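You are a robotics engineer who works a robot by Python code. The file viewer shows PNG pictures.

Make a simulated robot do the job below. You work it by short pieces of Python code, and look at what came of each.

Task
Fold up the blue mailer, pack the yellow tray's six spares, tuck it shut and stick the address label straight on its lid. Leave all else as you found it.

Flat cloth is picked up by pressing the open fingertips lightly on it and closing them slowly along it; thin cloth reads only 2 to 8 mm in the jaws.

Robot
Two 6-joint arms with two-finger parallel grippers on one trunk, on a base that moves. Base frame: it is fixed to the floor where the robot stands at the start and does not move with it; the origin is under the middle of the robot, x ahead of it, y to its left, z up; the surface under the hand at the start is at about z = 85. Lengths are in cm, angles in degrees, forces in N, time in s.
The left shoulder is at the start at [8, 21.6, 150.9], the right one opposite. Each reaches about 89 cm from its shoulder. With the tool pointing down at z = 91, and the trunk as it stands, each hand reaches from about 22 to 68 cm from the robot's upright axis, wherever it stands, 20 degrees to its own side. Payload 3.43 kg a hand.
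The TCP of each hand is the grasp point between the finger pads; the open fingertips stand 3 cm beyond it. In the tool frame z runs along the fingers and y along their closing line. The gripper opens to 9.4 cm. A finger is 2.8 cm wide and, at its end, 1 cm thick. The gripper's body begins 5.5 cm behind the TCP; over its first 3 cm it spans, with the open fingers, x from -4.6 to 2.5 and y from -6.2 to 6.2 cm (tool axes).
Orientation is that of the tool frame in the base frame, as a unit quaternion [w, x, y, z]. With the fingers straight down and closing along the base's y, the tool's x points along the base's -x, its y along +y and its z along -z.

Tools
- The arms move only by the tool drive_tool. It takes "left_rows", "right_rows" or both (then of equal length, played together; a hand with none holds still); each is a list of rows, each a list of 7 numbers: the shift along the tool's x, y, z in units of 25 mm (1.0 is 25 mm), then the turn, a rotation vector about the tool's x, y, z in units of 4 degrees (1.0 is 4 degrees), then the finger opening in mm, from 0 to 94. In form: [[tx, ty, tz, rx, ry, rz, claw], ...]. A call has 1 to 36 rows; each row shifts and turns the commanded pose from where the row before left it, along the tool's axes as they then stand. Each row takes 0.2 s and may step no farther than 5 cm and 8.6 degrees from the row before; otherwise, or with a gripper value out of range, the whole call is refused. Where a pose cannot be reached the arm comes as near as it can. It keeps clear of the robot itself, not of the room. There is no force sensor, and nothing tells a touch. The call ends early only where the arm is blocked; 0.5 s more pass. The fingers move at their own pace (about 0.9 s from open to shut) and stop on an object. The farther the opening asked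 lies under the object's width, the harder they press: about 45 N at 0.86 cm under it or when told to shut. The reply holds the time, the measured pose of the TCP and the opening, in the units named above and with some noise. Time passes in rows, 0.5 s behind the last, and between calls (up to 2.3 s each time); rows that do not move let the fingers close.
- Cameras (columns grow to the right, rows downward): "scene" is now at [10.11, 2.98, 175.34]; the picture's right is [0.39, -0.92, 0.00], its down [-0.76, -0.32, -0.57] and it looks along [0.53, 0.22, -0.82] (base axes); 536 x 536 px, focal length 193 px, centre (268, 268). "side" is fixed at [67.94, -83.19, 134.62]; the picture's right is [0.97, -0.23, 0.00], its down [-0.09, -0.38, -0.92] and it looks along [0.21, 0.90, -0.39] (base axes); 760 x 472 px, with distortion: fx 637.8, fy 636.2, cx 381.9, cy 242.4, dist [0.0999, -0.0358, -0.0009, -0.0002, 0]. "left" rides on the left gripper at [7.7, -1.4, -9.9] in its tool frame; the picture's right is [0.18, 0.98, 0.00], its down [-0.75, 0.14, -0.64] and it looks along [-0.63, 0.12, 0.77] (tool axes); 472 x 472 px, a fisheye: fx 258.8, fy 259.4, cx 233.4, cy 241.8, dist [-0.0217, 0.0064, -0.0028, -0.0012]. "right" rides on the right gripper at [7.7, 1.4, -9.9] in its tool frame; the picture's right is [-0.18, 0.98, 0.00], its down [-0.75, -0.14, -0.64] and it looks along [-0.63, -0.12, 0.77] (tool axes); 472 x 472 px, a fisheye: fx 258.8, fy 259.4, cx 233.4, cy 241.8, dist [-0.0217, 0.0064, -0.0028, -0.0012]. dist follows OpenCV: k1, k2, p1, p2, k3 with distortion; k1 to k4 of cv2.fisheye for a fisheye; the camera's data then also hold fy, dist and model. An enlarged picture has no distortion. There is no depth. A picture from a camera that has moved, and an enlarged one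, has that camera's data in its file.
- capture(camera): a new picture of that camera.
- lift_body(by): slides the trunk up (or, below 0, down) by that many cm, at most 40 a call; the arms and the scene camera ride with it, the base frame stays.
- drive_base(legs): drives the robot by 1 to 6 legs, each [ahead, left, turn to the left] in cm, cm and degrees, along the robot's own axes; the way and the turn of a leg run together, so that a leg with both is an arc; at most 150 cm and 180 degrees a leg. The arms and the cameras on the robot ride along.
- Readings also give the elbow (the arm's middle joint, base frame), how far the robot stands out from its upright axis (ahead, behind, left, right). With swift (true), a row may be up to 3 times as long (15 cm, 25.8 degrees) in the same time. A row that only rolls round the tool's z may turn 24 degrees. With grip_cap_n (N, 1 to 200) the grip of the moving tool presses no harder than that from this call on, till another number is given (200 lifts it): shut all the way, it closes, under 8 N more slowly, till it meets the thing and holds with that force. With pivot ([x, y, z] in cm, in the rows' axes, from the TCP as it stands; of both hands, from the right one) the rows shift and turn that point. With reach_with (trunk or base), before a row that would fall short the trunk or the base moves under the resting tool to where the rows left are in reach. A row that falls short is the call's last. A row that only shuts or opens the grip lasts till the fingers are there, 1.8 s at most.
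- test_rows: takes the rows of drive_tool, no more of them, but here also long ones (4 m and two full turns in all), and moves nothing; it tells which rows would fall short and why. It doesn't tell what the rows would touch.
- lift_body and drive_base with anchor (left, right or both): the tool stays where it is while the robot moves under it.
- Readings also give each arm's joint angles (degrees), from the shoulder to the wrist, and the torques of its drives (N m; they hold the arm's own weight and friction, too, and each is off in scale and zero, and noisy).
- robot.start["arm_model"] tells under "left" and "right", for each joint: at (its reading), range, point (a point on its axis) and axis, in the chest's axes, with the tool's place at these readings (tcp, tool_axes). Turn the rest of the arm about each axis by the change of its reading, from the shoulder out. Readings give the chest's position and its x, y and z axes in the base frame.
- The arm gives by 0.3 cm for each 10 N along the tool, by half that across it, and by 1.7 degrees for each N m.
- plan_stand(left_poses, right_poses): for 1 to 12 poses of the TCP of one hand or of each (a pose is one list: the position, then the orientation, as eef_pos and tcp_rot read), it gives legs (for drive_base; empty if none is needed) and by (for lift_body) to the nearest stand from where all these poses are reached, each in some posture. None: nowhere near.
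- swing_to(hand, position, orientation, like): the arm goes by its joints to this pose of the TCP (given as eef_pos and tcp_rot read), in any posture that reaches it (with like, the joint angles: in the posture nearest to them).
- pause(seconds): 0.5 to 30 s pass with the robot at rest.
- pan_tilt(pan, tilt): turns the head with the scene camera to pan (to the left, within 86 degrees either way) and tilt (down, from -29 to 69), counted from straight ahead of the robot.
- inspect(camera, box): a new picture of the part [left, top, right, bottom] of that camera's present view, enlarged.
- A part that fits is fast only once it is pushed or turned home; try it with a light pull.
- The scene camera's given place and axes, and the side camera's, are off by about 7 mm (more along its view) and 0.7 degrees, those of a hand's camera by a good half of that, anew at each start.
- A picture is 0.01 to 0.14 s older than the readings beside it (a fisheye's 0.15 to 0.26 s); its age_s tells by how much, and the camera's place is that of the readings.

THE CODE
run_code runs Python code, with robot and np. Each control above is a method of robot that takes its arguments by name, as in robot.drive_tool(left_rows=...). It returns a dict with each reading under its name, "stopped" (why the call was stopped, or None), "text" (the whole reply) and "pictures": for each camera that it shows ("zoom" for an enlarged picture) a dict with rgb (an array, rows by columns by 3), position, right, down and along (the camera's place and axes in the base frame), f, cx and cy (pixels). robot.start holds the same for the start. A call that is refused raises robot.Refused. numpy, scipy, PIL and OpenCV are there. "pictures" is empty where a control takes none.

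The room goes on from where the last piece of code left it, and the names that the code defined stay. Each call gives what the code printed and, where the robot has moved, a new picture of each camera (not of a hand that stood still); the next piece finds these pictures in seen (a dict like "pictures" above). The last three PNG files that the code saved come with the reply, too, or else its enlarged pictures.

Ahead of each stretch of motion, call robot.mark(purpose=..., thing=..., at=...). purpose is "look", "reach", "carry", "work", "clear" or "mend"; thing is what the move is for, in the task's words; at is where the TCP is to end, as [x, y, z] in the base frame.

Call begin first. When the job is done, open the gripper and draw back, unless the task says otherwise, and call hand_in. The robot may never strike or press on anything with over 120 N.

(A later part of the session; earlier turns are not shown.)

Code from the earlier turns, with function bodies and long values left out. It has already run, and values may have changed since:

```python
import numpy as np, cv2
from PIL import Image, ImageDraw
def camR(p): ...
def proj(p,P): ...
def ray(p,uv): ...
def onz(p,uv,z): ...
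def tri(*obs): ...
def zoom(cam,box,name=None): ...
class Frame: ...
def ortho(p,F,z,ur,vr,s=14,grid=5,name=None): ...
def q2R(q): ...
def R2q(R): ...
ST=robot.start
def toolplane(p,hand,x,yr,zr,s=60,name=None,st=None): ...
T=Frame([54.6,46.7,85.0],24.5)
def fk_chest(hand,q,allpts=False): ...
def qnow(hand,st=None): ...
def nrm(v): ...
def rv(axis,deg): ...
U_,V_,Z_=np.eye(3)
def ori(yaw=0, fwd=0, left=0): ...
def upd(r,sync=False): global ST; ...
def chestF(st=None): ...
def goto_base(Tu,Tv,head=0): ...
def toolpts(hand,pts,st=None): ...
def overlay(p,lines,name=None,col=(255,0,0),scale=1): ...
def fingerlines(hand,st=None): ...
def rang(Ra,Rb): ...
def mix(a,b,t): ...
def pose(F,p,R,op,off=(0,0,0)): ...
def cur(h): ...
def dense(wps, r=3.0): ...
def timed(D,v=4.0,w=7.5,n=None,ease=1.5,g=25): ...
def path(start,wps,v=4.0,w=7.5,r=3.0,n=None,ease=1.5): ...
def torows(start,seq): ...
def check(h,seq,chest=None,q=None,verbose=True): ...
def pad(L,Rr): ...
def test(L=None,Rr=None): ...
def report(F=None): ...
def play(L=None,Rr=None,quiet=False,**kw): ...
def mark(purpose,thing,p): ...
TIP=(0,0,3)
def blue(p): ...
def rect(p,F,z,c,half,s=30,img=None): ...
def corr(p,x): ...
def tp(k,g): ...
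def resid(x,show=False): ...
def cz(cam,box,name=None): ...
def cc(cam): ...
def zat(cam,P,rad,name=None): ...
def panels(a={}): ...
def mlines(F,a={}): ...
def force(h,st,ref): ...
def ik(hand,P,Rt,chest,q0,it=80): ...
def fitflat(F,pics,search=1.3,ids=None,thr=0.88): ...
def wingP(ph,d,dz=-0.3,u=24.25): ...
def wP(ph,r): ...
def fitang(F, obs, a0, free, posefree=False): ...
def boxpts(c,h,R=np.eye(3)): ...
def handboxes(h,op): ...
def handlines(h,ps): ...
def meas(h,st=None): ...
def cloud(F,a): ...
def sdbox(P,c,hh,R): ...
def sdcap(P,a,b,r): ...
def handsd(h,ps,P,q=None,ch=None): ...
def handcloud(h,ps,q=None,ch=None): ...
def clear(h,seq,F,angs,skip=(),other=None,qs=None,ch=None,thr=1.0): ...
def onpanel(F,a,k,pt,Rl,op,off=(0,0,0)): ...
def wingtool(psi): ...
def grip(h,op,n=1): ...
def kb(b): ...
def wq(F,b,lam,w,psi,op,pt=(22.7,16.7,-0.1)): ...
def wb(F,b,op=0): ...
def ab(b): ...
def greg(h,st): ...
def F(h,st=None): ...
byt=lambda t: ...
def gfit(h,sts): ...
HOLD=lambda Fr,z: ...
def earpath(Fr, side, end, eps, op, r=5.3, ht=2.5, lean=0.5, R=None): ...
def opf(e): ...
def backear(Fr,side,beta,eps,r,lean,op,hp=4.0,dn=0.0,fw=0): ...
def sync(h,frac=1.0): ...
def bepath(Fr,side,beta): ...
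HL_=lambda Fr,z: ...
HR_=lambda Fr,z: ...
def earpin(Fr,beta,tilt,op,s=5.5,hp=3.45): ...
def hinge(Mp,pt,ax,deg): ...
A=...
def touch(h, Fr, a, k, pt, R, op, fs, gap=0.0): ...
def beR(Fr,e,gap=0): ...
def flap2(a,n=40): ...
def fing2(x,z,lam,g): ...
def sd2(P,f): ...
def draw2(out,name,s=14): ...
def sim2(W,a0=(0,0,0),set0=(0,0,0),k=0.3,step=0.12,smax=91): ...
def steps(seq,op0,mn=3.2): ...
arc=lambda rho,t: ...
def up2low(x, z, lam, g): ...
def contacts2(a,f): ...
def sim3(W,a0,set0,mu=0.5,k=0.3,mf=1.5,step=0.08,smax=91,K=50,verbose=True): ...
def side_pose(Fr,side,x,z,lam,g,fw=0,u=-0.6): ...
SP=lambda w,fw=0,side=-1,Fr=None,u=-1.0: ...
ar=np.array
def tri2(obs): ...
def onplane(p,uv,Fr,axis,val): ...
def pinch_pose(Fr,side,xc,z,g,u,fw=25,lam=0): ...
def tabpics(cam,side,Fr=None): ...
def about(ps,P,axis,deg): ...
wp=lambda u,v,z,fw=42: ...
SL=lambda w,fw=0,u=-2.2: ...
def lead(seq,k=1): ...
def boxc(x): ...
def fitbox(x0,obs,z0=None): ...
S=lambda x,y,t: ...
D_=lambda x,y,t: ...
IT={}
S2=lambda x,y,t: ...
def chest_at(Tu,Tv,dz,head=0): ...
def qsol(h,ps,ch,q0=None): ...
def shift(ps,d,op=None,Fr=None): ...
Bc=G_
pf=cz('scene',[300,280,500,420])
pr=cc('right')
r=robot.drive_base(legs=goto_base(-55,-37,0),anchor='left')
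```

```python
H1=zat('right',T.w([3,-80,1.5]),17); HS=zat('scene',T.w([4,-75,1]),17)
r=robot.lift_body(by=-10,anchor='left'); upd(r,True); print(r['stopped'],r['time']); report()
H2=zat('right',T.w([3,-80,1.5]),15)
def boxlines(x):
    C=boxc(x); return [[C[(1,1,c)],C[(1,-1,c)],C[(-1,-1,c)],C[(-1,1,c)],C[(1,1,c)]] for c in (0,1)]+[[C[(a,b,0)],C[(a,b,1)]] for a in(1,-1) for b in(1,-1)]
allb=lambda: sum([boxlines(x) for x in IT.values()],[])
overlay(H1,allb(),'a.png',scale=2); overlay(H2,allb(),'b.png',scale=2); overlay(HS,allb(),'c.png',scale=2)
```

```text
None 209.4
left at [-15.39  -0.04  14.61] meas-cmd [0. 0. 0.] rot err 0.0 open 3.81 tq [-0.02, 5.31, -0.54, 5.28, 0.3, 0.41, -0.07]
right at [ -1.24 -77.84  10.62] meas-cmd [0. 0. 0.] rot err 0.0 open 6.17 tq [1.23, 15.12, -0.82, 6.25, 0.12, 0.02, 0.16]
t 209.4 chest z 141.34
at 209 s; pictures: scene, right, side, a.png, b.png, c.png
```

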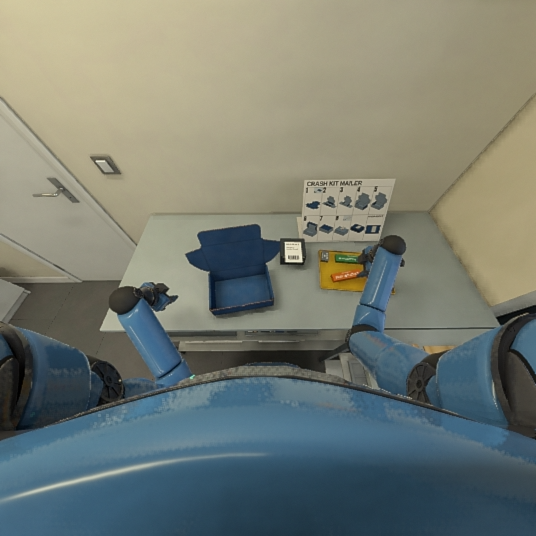

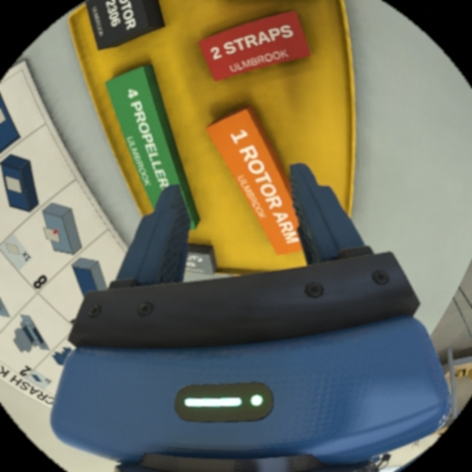

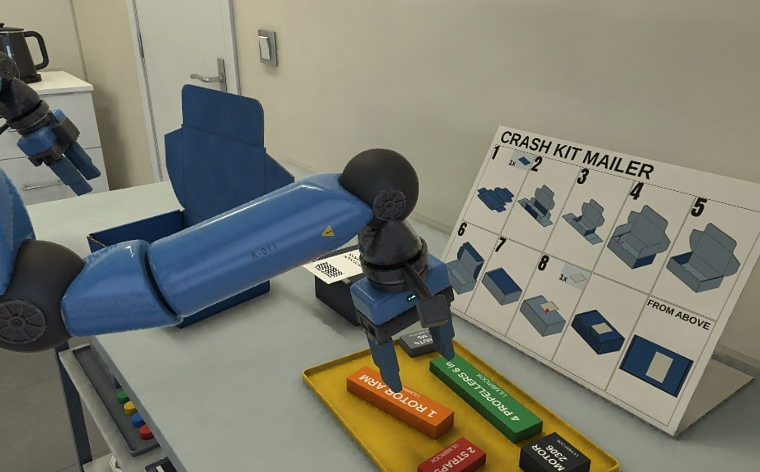

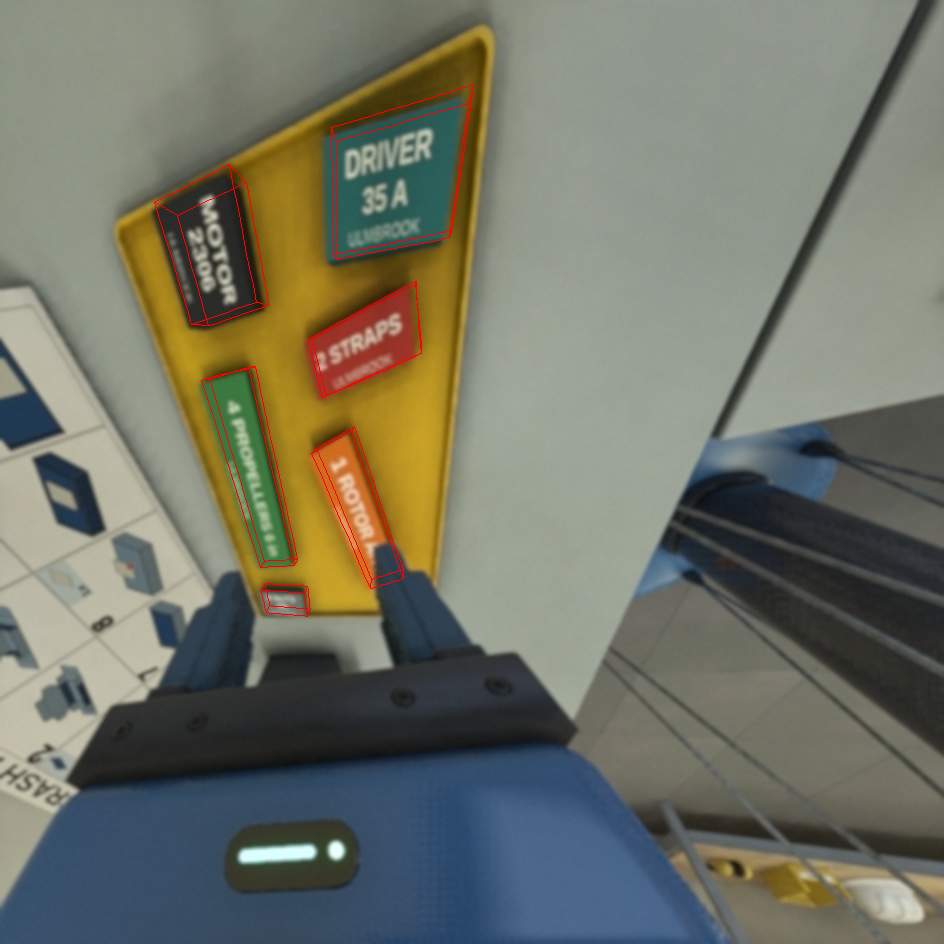

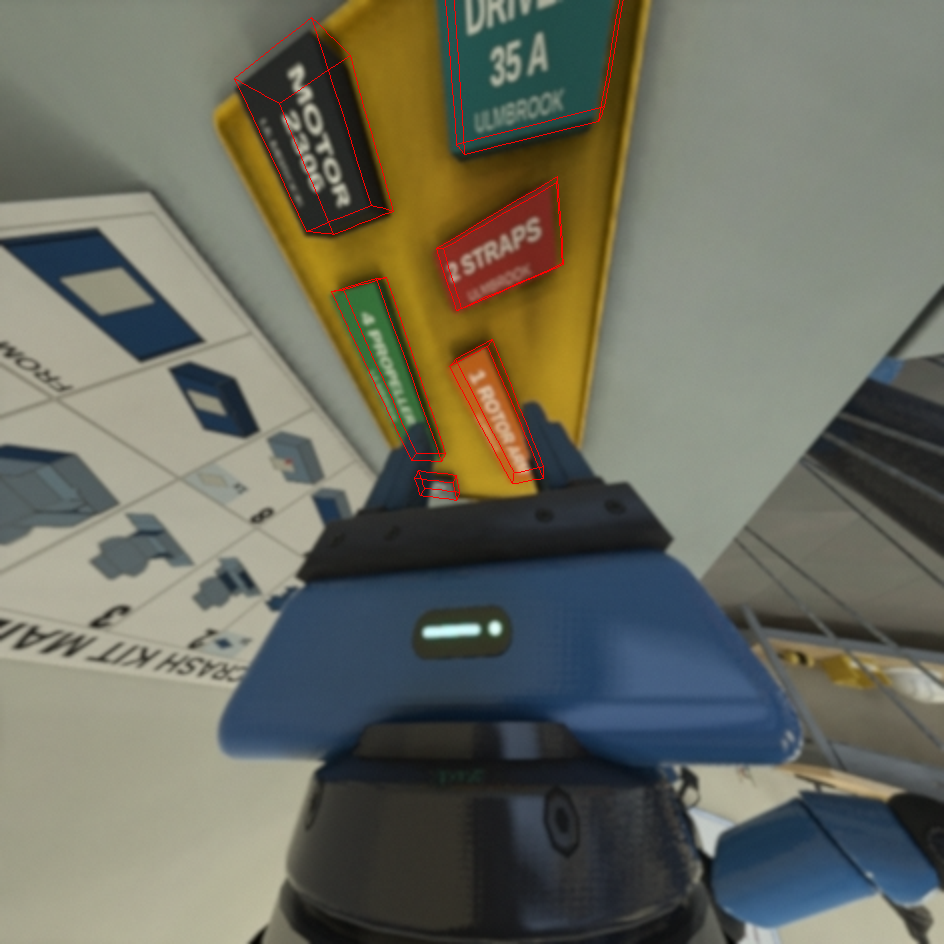

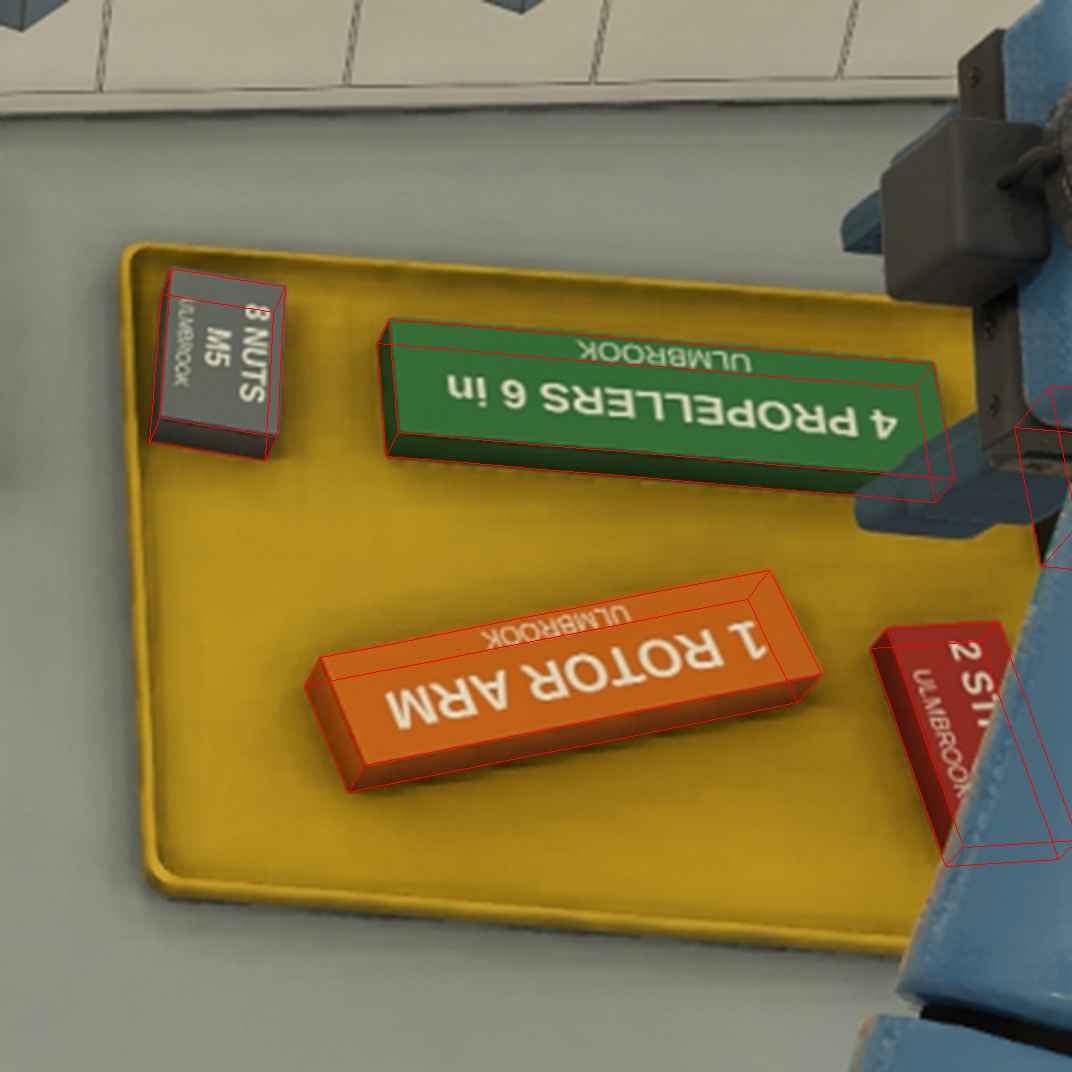

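```python
h1=lambda x,y,t=1:(H1,(np.array([x,y])+0.5)/2-0.5,t); h2=lambda x,y,t=1:(H2,(np.array([x,y])+0.5)/2-0.5,t); hs=lambda x,y,t=1:(HS,(np.array([x,y])+0.5)/2-0.5,t)
IT['D']=fitbox(IT['D'],[S2(602,573,1),S2(738,591,1),S2(783,783,1),S2(642,761,1),S2(611,779,0),S2(752,801,0),S2(570,601,0),D_(671,681,1),h1(324,137),h1(468,97),h1(328,262,0),h1(445,242,0),h2(456,158,0),h2(598,124,0)])
C={}
for nm,ob in (('near right',[h1(484,30)[:2],S2(826,820,1)[:2]]),('far right',[h1(120,228)[:2],S2(598,240,1)[:2],D_(1090,625,1)[:2],h2(219,116)[:2]]),('far left',[hs(130,249)[:2],D_(490,180,1)[:2],S(12,291,1)[:2]]),('near left',[hs(156,876)[:2],D_(48,330,1)[:2],S(110,842,1)[:2]])):
    X,e=tri(*ob); C[nm]=T.l(X); print(nm,np.round(T.l(X),2),e)
dl=lambda P,a,b: float(np.cross(b[:2]-a[:2],P[:2]-a[:2])/np.linalg.norm(b[:2]-a[:2]))
for k in 'NDMSP':
    cs=[T.l(v) for kk,v in boxc(IT[k]).items() if kk[2]==0]
    print(k,{nm:round(min(abs(dl(P,C[a],C[b])) for P in cs),2) for nm,a,b in (('left','near left','far left'),('far','far left','far right'),('right','far right','near right'),('near','near right','near left'))})
p_=zat('right',T.w([-4,-92,1]),6,'a.png'); p_=zat('side',T.w([10,-65,1]),4,'b.png')
```

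```text
[ -5.06 -91.51 -12.42   6.74   3.82   1.25   0.74] res max 0.58
near right [ -9.46 -94.44   0.92] [0.17, 0.17]
far right [ 11.28 -96.16   1.34] [0.11, 0.12, 0.09, 0.14]
far left [ 14.62 -64.15   1.24] [0.06, 0.12, 0.06]
near left [ -6.49 -61.94   1.01] [0.03, 0.08, 0.09]
N {'left': 0.5, 'far': 1.13, 'right': 27.65, 'near': 14.18}
D {'left': 26.98, 'far': 13.18, 'right': 0.94, 'near': 0.53}
M {'left': 26.84, 'far': 3.76, 'right': 0.47, 'near': 12.14}
S {'left': 21.36, 'far': 11.35, 'right': 6.88, 'near': 2.21}
P {'left': 7.63, 'far': 2.43, 'right': 8.14, 'near': 14.26}
at 209 s; pictures: a.png, b.png
```

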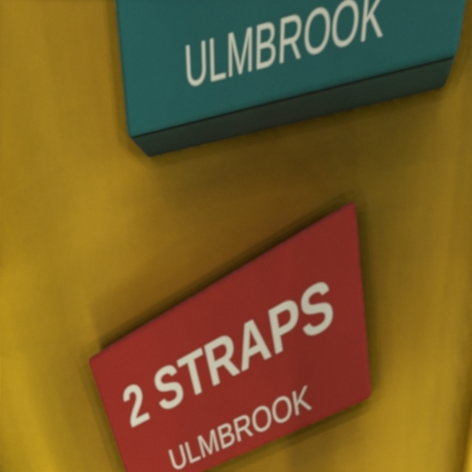

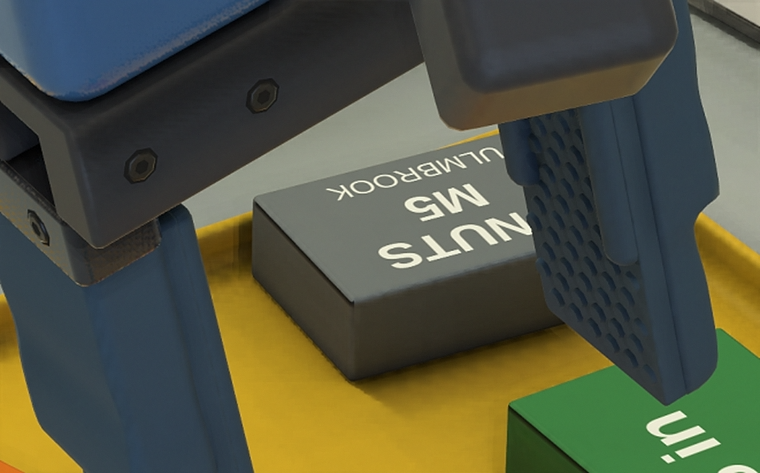

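```python
def gp(k,tipz,op,yaw=None,fwd=0,left=0,d=(0,0)):
    x=IT[k]; yw=x[2] if yaw is None else yaw
    return pose(T,[x[0]+d[0],x[1]+d[1],tipz],ori(yw,fwd,left),op,TIP)
def tiltw(ps,deg,h='right'):  # lean the fingers away from the shoulder about the TCP
    sh=chestF().w([8,-21.6 if h=='right' else 21.6,0]); d=ps[0]-sh; d[2]=0; d/=np.linalg.norm(d)
    return (ps[0],rv(np.cross(d,Z_),deg)@ps[1],ps[2])
g0=gp('P',0.85,58); g1=gp('P',3.4,58); g2=tiltw(gp('P',6.5,58,d=(-1.5,0)),4)
Ra=path(cur('right'),[g2,g1],v=3,r=2); Ra=[(p,R,58.) for p,R,o in Ra]
qs=check('right',Ra+[g0]); test(None,Ra+[g0])
mark('reach','green propeller box',g0)
play(None,Ra)
pr_=cc('right'); overlay(pr_,allb(),'a.png',scale=2)
pd_=zat('side',T.w([8.5,-79.5,2]),7); overlay(pd_,allb()+fingerlines('right'),'b.png')
```

```text
right rows 7 ik err 0.01 margin 18 jump 14 lowest(elbow/wrist/cam) 12.2 q end [  20.   47.   31.   -0.  -78. -104.]
every row is in reach
left at [-15.38  -0.04  14.6 ] meas-cmd [ 0.01  0.   -0.01] rot err 0.0 open 3.81 tq [-0.15, 5.17, 0.18, 5.43, 0.3, 0.56, -0.12]
right at [  8.54 -79.5    6.39] meas-cmd [ 0.08 -0.05 -0.01] rot err 0.3 open 5.8 tq [1.51, 21.58, -0.91, 6.26, 0.07, -0.36, 0.16]
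t 211.1 chest z 141.34
at 211 s; pictures: scene, right, side, a.png, b.png
```

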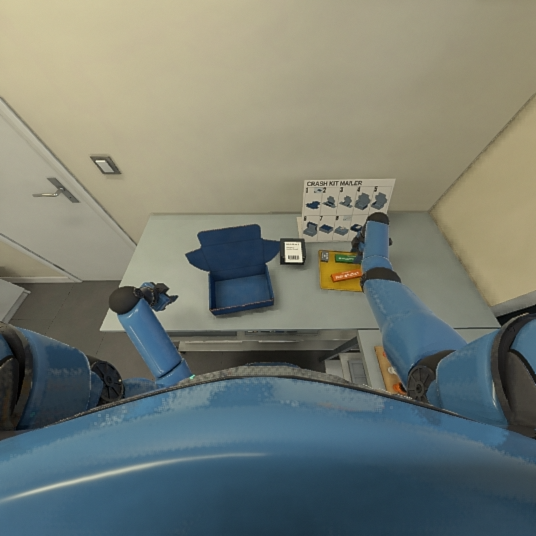

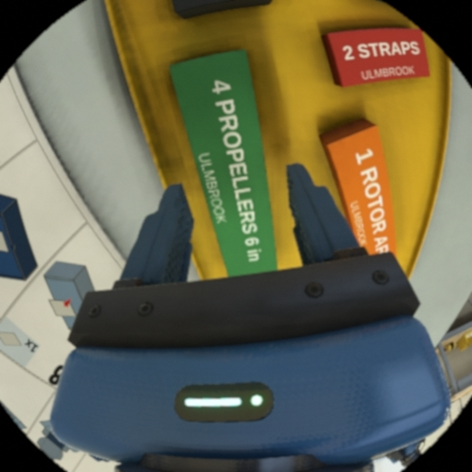

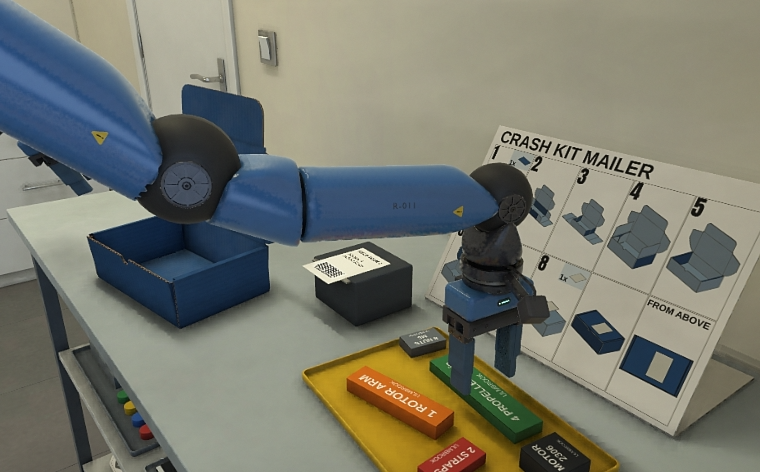

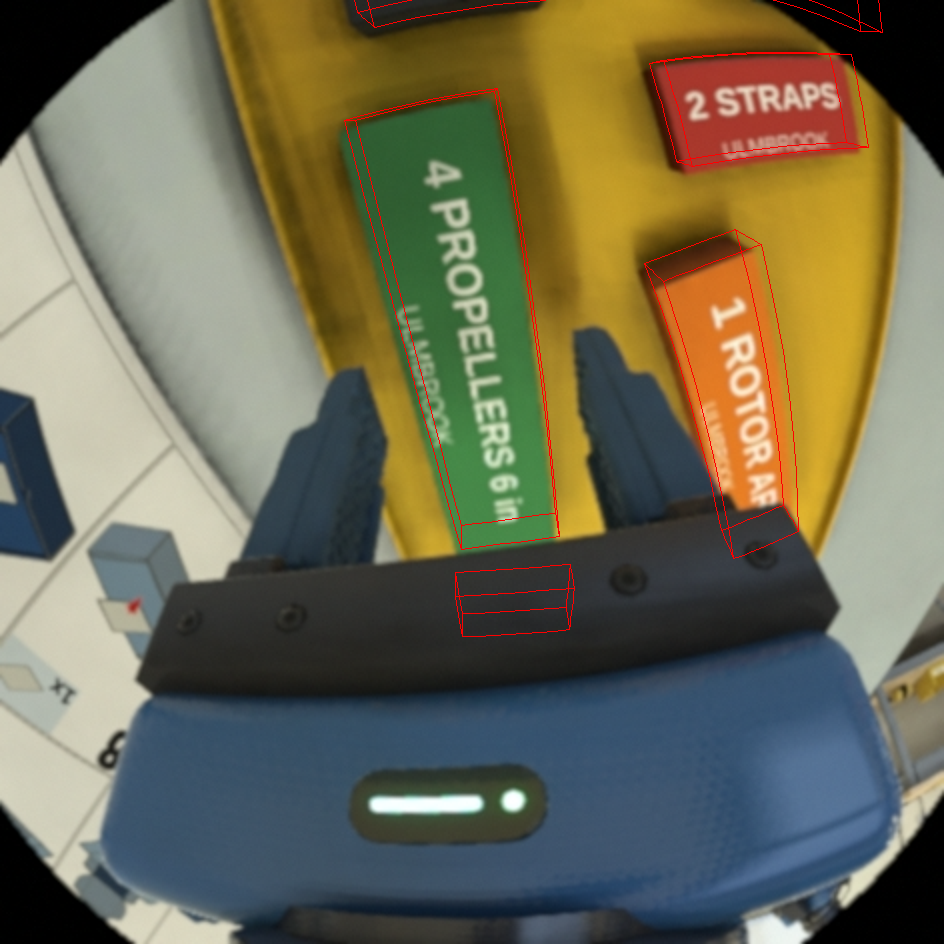

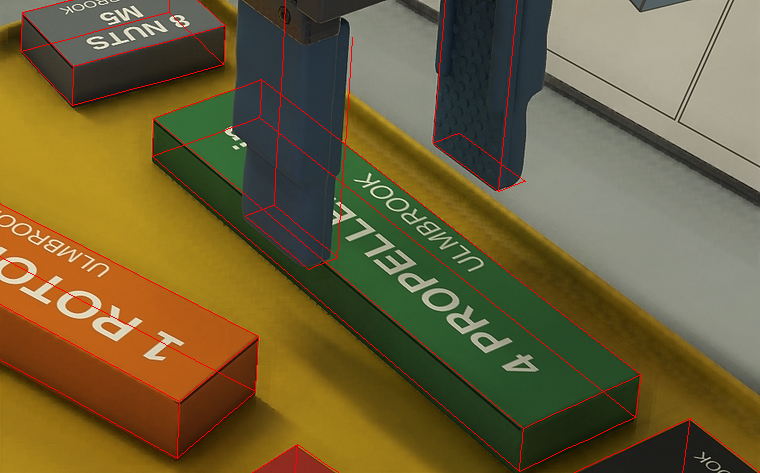

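```python
Rg=path(cur('right'),[g0],v=1.5,ease=1)+[(g0[0],g0[1],38.)]
play(None,Rg); print(F('right'))
def bp(u,v,tipz,op,yaw,fwd=0,left=0): return pose(Bc,[u,v,tipz],ori(yaw,fwd,left),op,TIP)
def itemcloud(ps,k,g):  # held item's corners, given its grasp pose g
    C=np.array(list(boxc(IT[k]).values())); return (C-g[0])@g[1]@ps[1].T+ps[0]
def boxclear(seq,k,g):
    C0=np.array(list(boxc(IT[k]).values())); n=6; pts=np.array([C0[0]+(C0[4]-C0[0])*a+(C0[2]-C0[0])*b+(C0[1]-C0[0])*c for a in np.linspace(0,1,15) for b in np.linspace(0,1,n) for c in (0,1)])
    loc=(pts-g[0])@g[1]; Cl=cloud(Bc,A); out={}
    for i,ps in enumerate(seq):
        P=loc@ps[1].T+ps[0]
        for kk,Q in Cl.items():
            if kk=='base': continue
            d=np.sqrt(((P[:,None]-Q[None,::3])**2).sum(-1).min())-0.15
            if d<2 and d<out.get(kk,(9,))[0]: out[kk]=(round(float(d),1),i)
    print('item clearance',out)
def carry(g,k,pl,via,op,zt=12.0,up=4.0,v=4.2):
    c=cur('right'); pT=T.l(pl[0]+pl[1]@ar([0,0,3.])); gT=T.l(c[0]+c[1]@ar([0,0,3.]))
    w1=shift(c,[0,0,up])
    wps=[w1]+via+[tiltw(shift(pl,[0,0,zt-1.0-pT[2]]),7),shift(pl,[0,0,2.5])]
    s=path(c,[(p,R,op) for p,R,o in wps],v=v,w=8.2,r=3.0)
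    return s+path(s[-1],[(pl[0],pl[1],op)],v=1.3,ease=1)
gP=cur('right'); plP=bp(-3.2,0,0.35,38,90)
via=[tiltw(pose(T,[0,-70,10],ori(88),38,TIP),12),tiltw(pose(T,[-11,-46,12],ori(96),38,TIP),16)]
Rc=carry(gP,'P',plP,via,38.)
qs=check('right',Rc); test(None,Rc)
othL=([cur('left')],[qnow('left')])
r_=clear('right',Rc,Bc,A,other=othL,qs=qs,thr=2); boxclear(Rc,'P',gP)
ps_=zat('scene',Bc.w([2,0,6]),22); overlay(ps_,mlines(Bc,A),'a.png')
```

```text
left at [-15.36  -0.03  14.59] meas-cmd [ 0.04  0.01 -0.02] rot err 0.0 open 3.81 tq [0.64, 4.39, -0.34, 4.83, 0.35, 0.58, -0.14]
right at [  8.48 -79.6    3.86] meas-cmd [ 0.03 -0.15  0.01] rot err 0.3 open 4.1 tq [1.31, 21.79, -0.9, 5.75, 0.03, -0.29, 0.16]
t 212.8 chest z 140.97
[ 0.37 -0.57  0.3 ]
right rows 22 ik err 0.01 margin 4 jump 18 lowest(elbow/wrist/cam) 12.1 q end [-42.  20.  78.   0. -98. -57.]
every row is in reach
right clearance {'bench': (0.7, 21), 'other hand': (17.4, 18), ('f', 'fin+'): (1.7, 21), ('base', 'tip+'): (0.3, 21), ('base', 'tip-'): (0.3, 21), ('f', 'rail'): (1.1, 21), ('f', 'tip+'): (2.0, 21)}
item clearance {}
at 213 s; pictures: scene, right, side, a.png
```

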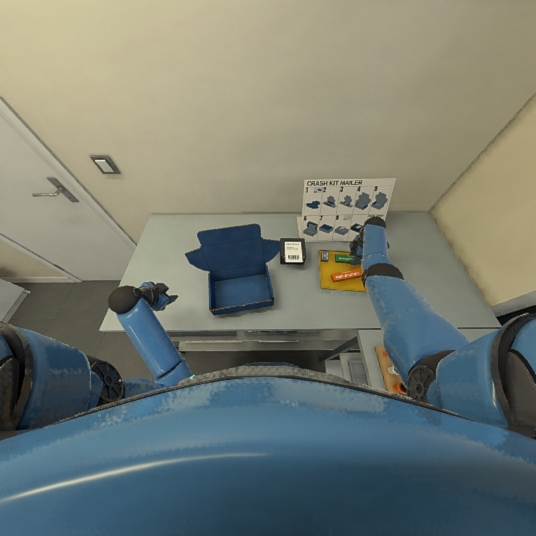

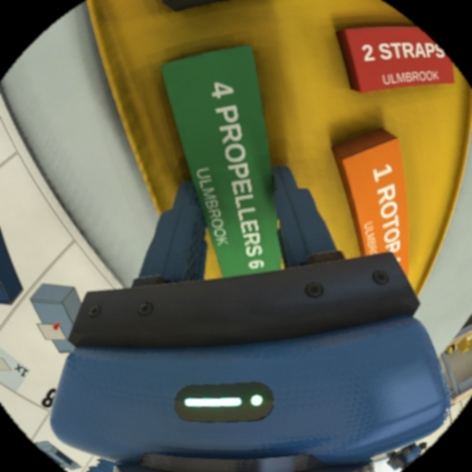

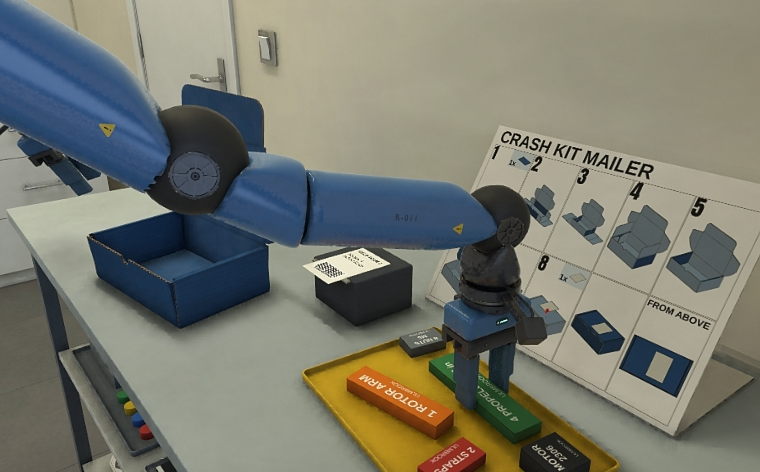

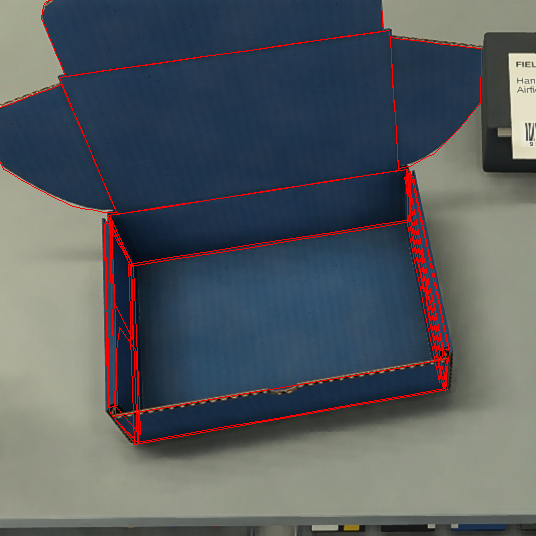

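```python
mark('carry','green propeller box',Rc[-1])
play(None,Rc); print(F('right'), Bc.l(toolpts('right',[[0,0,3]])))
ps_=zat('scene',Bc.w([0,0,3]),15); overlay(ps_,[itemcloud(meas('right'),'P',gP)[[1,3,7,5,1]]],'a.png')
```

```text
left at [-15.38  -0.03  14.61] meas-cmd [0.02 0.01 0.  ] rot err 0.2 open 3.81 tq [0.2, 4.51, 0.19, 4.79, 0.39, 0.65, -0.02]
right at [-11.66 -26.82   3.67] meas-cmd [ 0.02 -0.22  0.01] rot err 0.3 open 4.05 tq [1.76, 14.58, -0.96, 5.65, -0.16, -0.22, 0.19]
t 217.5 chest z 140.98
[-0.24  0.43  2.02] [[-3.22 -0.21  0.36]]
at 218 s; pictures: scene, right, side, a.png
```

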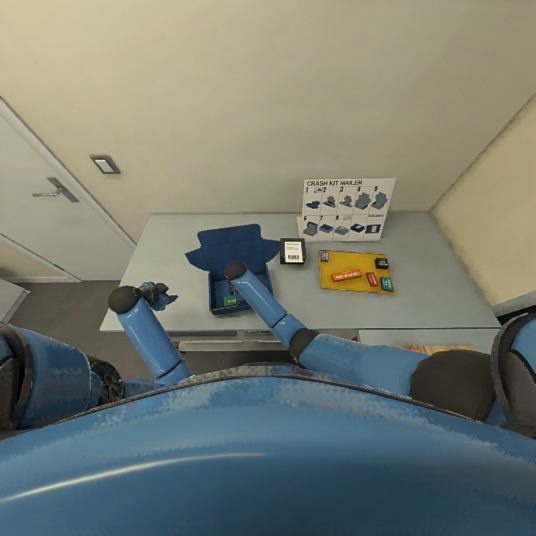

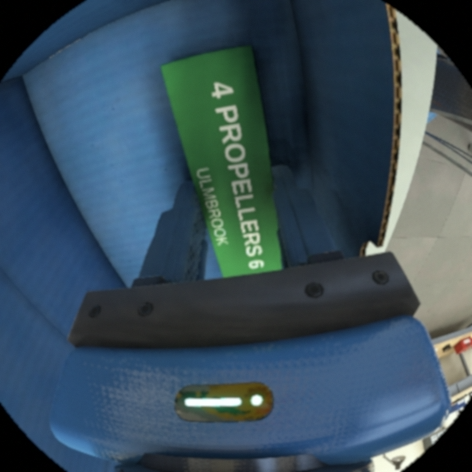

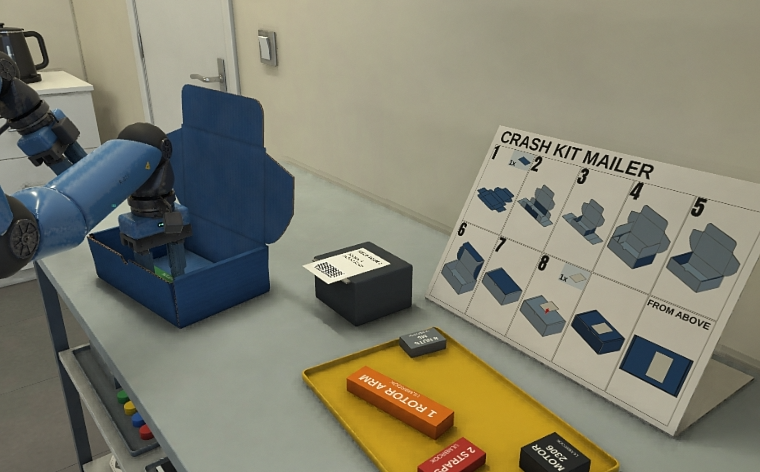

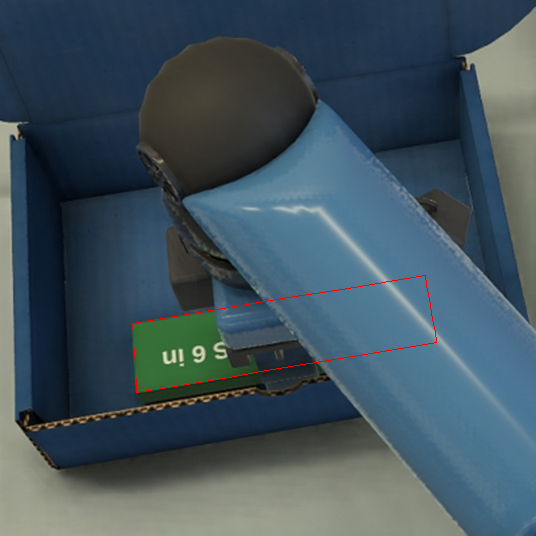

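```python
def fetch(g,via,op_rel,zt=11.0,v=4.4,pre=None):
    c=cur('right'); c1=(c[0],c[1],op_rel); zc=T.l(c[0]+c[1]@ar([0,0,3.]))[2]
    w1=shift(c1,[0,0,3.0]); w2=tiltw(shift(c1,[0,0,zt-zc]),8)
    above=shift(g,[0,0,2.6])
    s=path(c1,[w1,w2]+via+[tiltw(shift(g,[0,0,6]),4),above],v=v,w=8.2,r=3.0)
    s=[(p,R,op_rel if T.l(p)[1]>-42 else g[2]) for p,R,o in s]
    return c1,s+path(s[-1],[g],v=1.5,ease=1)
gR=gp('R',0.85,52)
c1,Ra=fetch(gR,[tiltw(pose(T,[-11,-46,11],ori(100),52,TIP),16)],52.)
qs=check('right',Ra); test(None,Ra); r_=clear('right',Ra,Bc,A,other=othL,qs=qs,thr=1.0)
mark('clear','green propeller box',Ra[3]); play(None,[c1],quiet=True)
mark('reach','orange rotor arm box',gR)
play(None,Ra+[(gR[0],gR[1],31.5)]); print(F('right'))
gR=cur('right')
ps_=zat('scene',Bc.w([0,0,3]),15); overlay(ps_,mlines(Bc,A),'a.png')
```

```text
right rows 19 ik err 0.01 margin 5 jump 10 lowest(elbow/wrist/cam) 12.2 q end [  19.   22.   76.   -0.  -98. -120.]
every row is in reach
right clearance {'bench': (0.8, 18), 'other hand': (17.5, 1)}
left at [-15.37  -0.03  14.6 ] meas-cmd [ 0.03  0.01 -0.01] rot err 0.2 open 3.81 tq [0.04, 4.5, 0.04, 5.05, 0.44, 0.59, -0.11]
right at [ -0.64 -74.66   3.91] meas-cmd [ 0.14 -0.21  0.06] rot err 0.2 open 3.47 tq [1.36, 16.65, -0.67, 5.74, -0.03, -0.13, 0.16]
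t 223.8 chest z 140.97
[-0.35 -0.13  1.04]
at 224 s; pictures: scene, right, side, a.png
```

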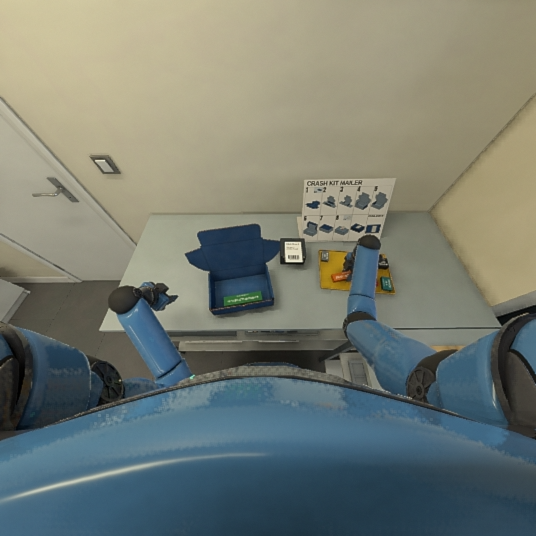

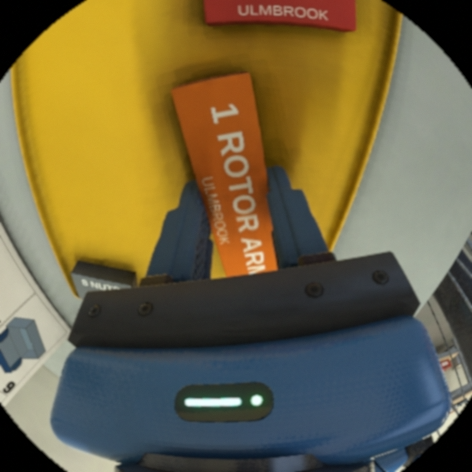

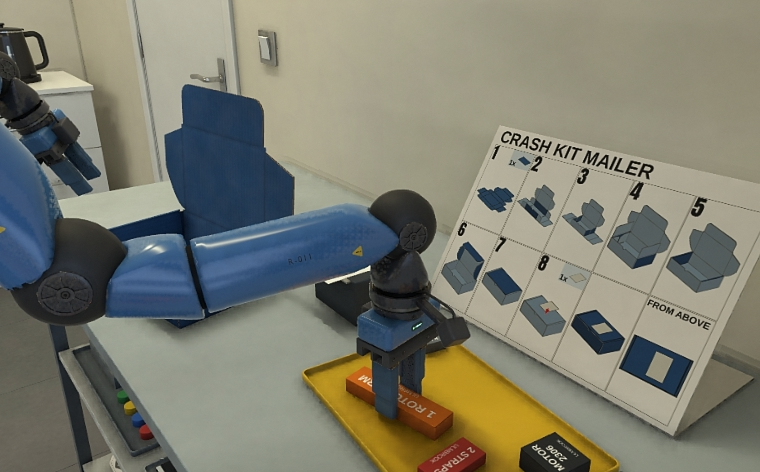

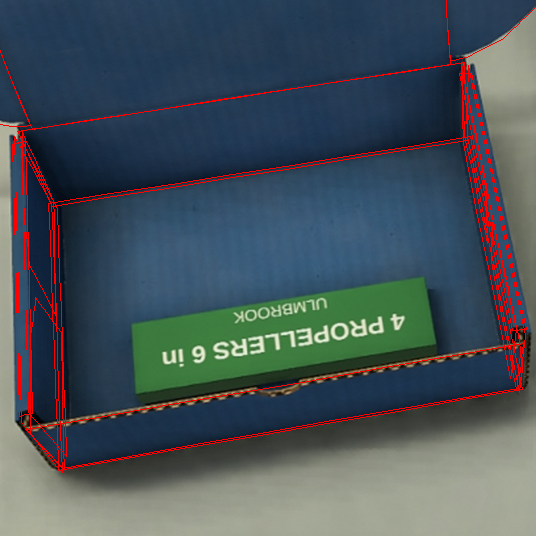

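```python
plR=bp(-3.2,0,1.85,31.5,90)
via=[tiltw(pose(T,[-6,-64,10],ori(100),38,TIP),14),tiltw(pose(T,[-11,-46,12],ori(100),38,TIP),16)]
Rc=carry(gR,'R',plR,via,31.5)
qs=check('right',Rc); test(None,Rc)
r_=clear('right',Rc,Bc,A,other=othL,qs=qs,thr=1.5); boxclear(Rc,'R',gR)
mark('carry','orange rotor arm box',Rc[-1])
play(None,Rc); print(F('right'), Bc.l(toolpts('right',[[0,0,3]])))
pd_=zat('side',Bc.w([-2,0,4]),9,'a.png')
```

```text
right rows 19 ik err 0.01 margin 4 jump 11 lowest(elbow/wrist/cam) 12.8 q end [ -42.   20.   81.    0. -101.  -57.]
every row is in reach
right clearance {'bench': (2.2, 18), 'other hand': (17.4, 16)}
item clearance {}
left at [-15.28  -0.25  14.6 ] meas-cmd [ 0.11 -0.21 -0.01] rot err 0.3 open 3.81 tq [0.41, 4.61, -0.42, 5.21, 0.37, 0.58, -0.05]
right at [-11.69 -26.66   5.47] meas-cmd [-0.01 -0.06  0.31] rot err 0.2 open 3.46 tq [1.58, 14.43, -0.94, 5.3, 0.25, -0.09, 0.09]
t 228.1 chest z 140.98
[-0.   -0.78  3.29] [[-3.22 -0.07  2.16]]
at 228 s; pictures: scene, right, side, a.png
```

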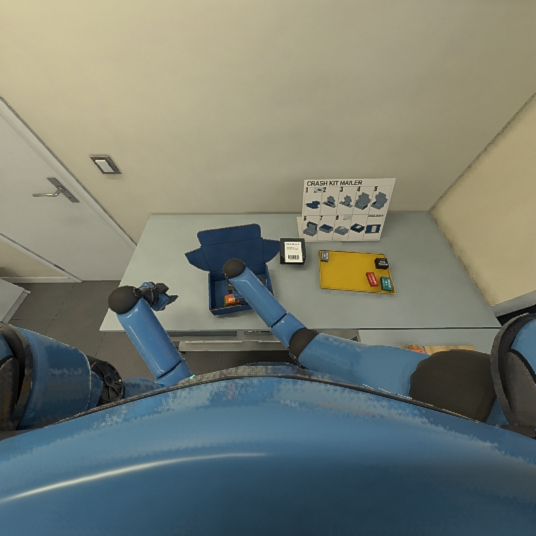

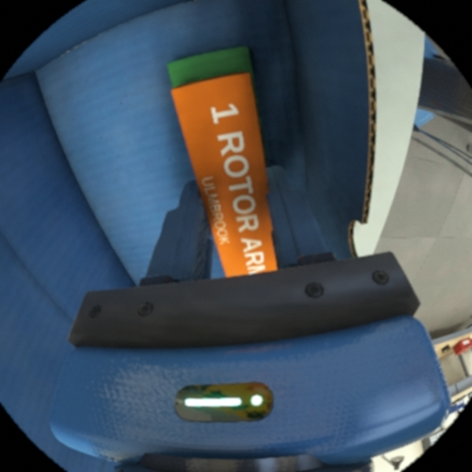

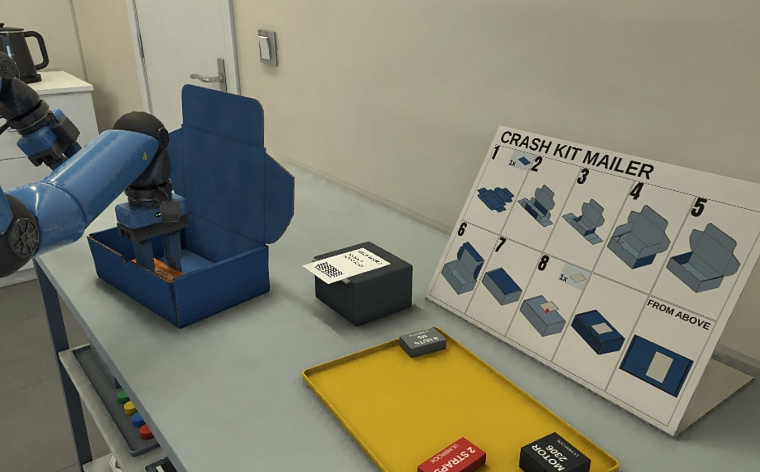

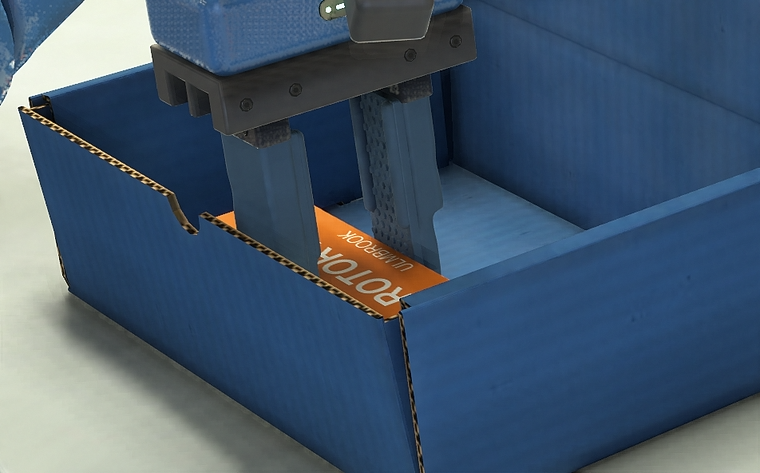

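```python
def gq(k,tipz,op,fw=8,d=(0,0),yaw=None):
    x=IT[k]; return pose(T,[x[0]+d[0],x[1]+d[1],tipz],rv(Z_,x[2] if yaw is None else yaw)@ori(0,fw),op,TIP)
gS=gq('S',0.95,45)
c1,Ra=fetch(gS,[tiltw(pose(T,[-11,-46,11],ori(72),45,TIP),17),tiltw(pose(T,[-7,-70,9],ori(25),45,TIP),16)],48.)
qs=check('right',Ra); test(None,Ra); r_=clear('right',Ra,Bc,A,other=othL,qs=qs,thr=1.0)
plS=bp(3.9,7.6,0.55,30,0,8)
print(qsol('right',plS,chestF()))
```

```text
right rows 21 ik err 0.01 margin 5 jump 11 lowest(elbow/wrist/cam) 11.0 q end [ 34.  23.  74.   5. -90. -37.]
every row is in reach
right clearance {'bench': (0.8, 20), 'other hand': (17.4, 0)}
(array([-46.53,  34.45,  54.83,  -4.83, -82.9 ,  37.21]), 0.005950900592196458, 32.10137827647341)
at 228 s; pictures: scene, side
```

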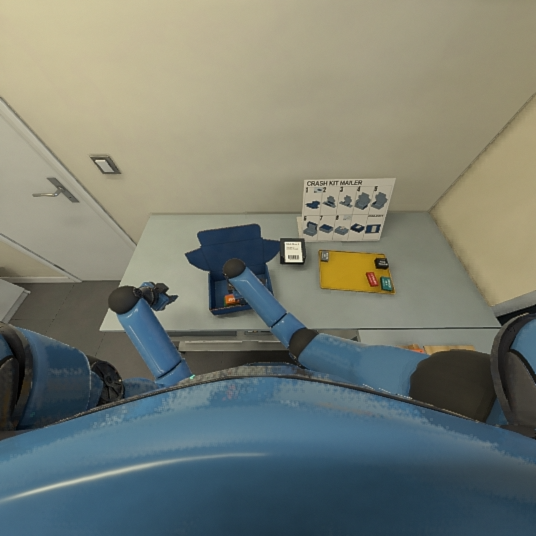

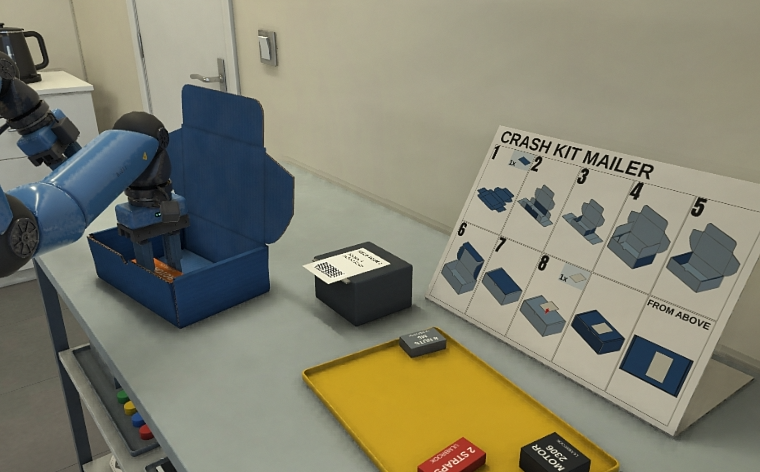

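```python
gS=gq('S',0.95,45,d=(-0.05,0.2))
c1,Ra=fetch(gS,[tiltw(pose(T,[-11,-46,11],ori(72),45,TIP),17),tiltw(pose(T,[-7,-70,9],ori(25),45,TIP),16)],48.)
Ra=[(p,R,48.) for p,R,o in Ra]
mark('clear','orange rotor arm box',Ra[3]); play(None,[c1],quiet=True)
mark('reach','red straps box',gS)
play(None,Ra+[(gS[0],gS[1],29.5)]); print(F('right'))
gS=meas('right')
ps_=zat('scene',Bc.w([0,0,3]),15); overlay(ps_,mlines(Bc,A),'a.png')
pr_=cc('right'); overlay(pr_,boxlines(IT['S'])+boxlines(IT['D'])+boxlines(IT['M']),'b.png',scale=2); HD=pr_
```

```text
left at [-15.24  -0.22  14.57] meas-cmd [ 0.15 -0.18 -0.04] rot err 0.1 open 3.81 tq [0.11, 4.95, -0.12, 5.01, 0.35, 0.59, -0.13]
right at [ -3.28 -85.81   4.01] meas-cmd [-0.03 -0.    0.09] rot err 0.4 open 3.31 tq [1.03, 16.99, -0.81, 5.75, 0.06, -0.17, 0.18]
t 234.5 chest z 140.95
[-0.62 -0.32  0.85]
at 235 s; pictures: scene, right, side, a.png, b.png
```

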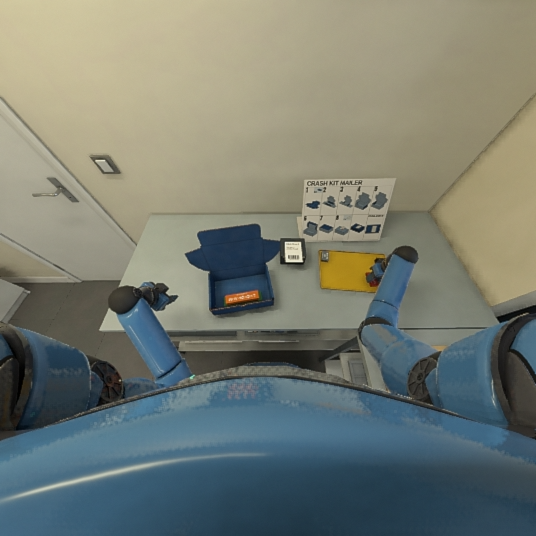

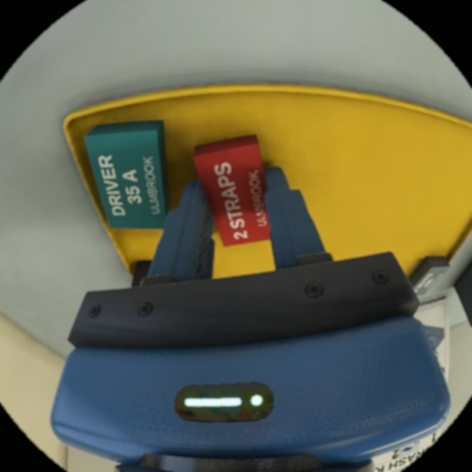

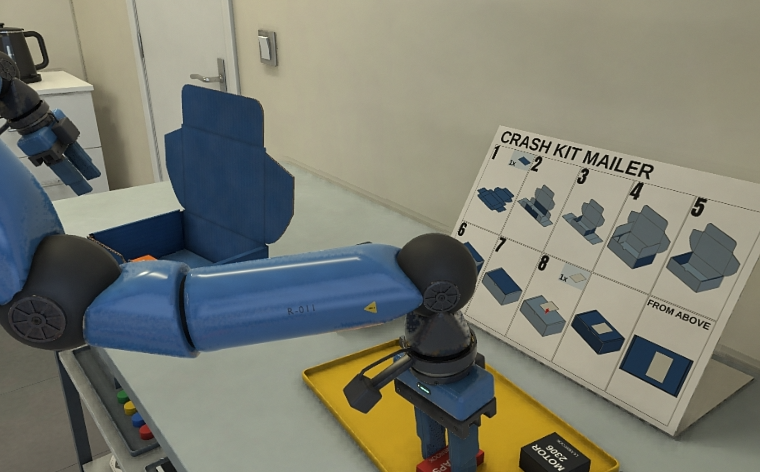

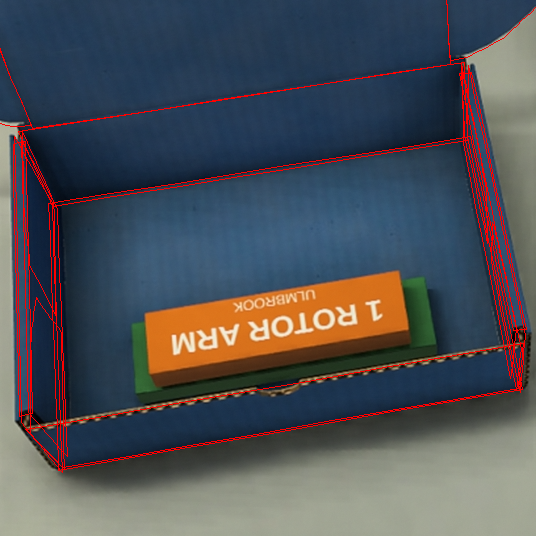

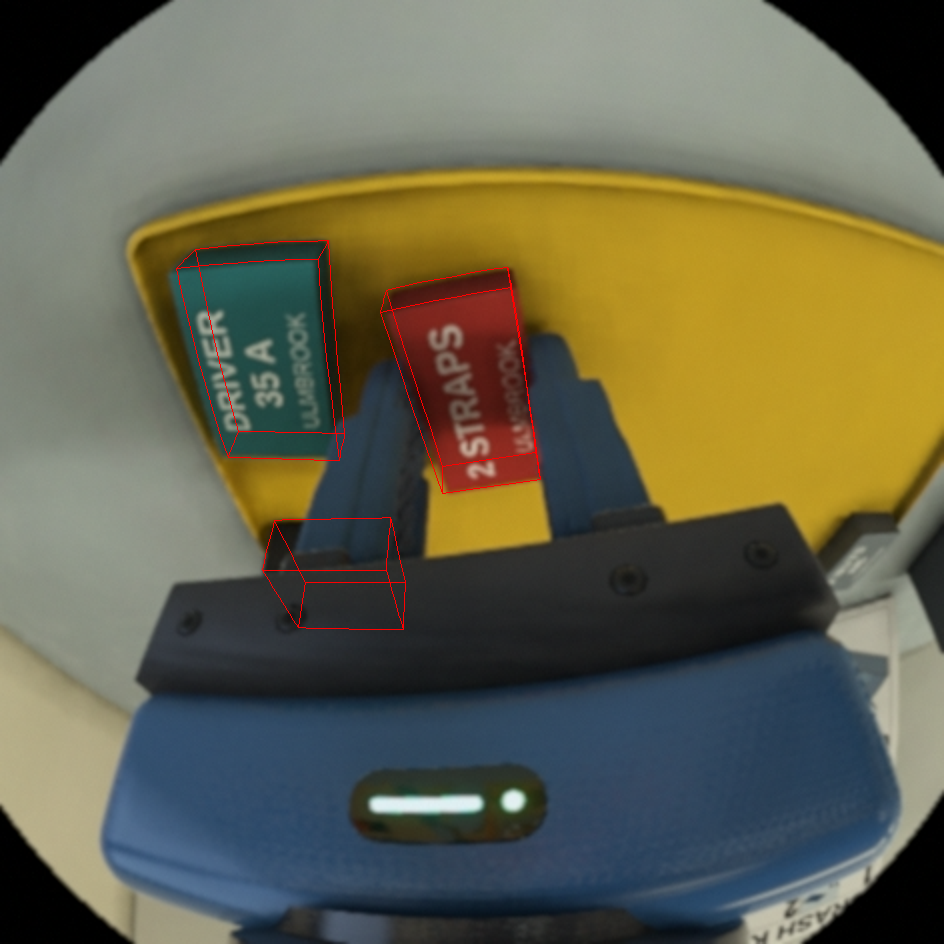

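```python
plS=bp(3.9,7.7,0.55,29.5,0,8)
via=[tiltw(pose(T,[-7,-72,10],ori(5),38,TIP),17),tiltw(pose(T,[-10,-46,12],ori(8),38,TIP),18),tiltw(bp(0.5,-2,11.3,30,0),14)]
Rc=carry(gS,'S',plS,via,29.5,zt=10.5)
qs=check('right',Rc); test(None,Rc)
r_=clear('right',Rc,Bc,A,other=othL,qs=qs,thr=2); boxclear(Rc,'S',gS)
```

```text
right rows 24 ik err 0.01 margin 9 jump 11 lowest(elbow/wrist/cam) 10.9 q end [-47.  35.  55.  -5. -83.  38.]
every row is in reach
right clearance {'bench': (0.7, 23), 'other hand': (10.6, 19), ('rL', 'tip+'): (1.8, 19), ('iL', 'tip+'): (1.7, 23), ('ebL', 'fin+'): (1.7, 23), ('sL', 'fin+'): (1.9, 22), ('rL', 'fin+'): (1.3, 19), ('iL', 'fin+'): (1.2, 22), ('base', 'tip+'): (0.4, 23), ('base', 'tip-'): (0.4, 23), ('sL', 'rail'): (0.7, 23), ('rL', 'rail'): (0.6, 23), ('iL', 'rail'): (0.6, 23), ('ebL', 'rail'): (1.5, 23)}
item clearance {'b': (0.7, 23), 'lid': (1.1, 18)}
at 235 s; pictures: scene, side
```

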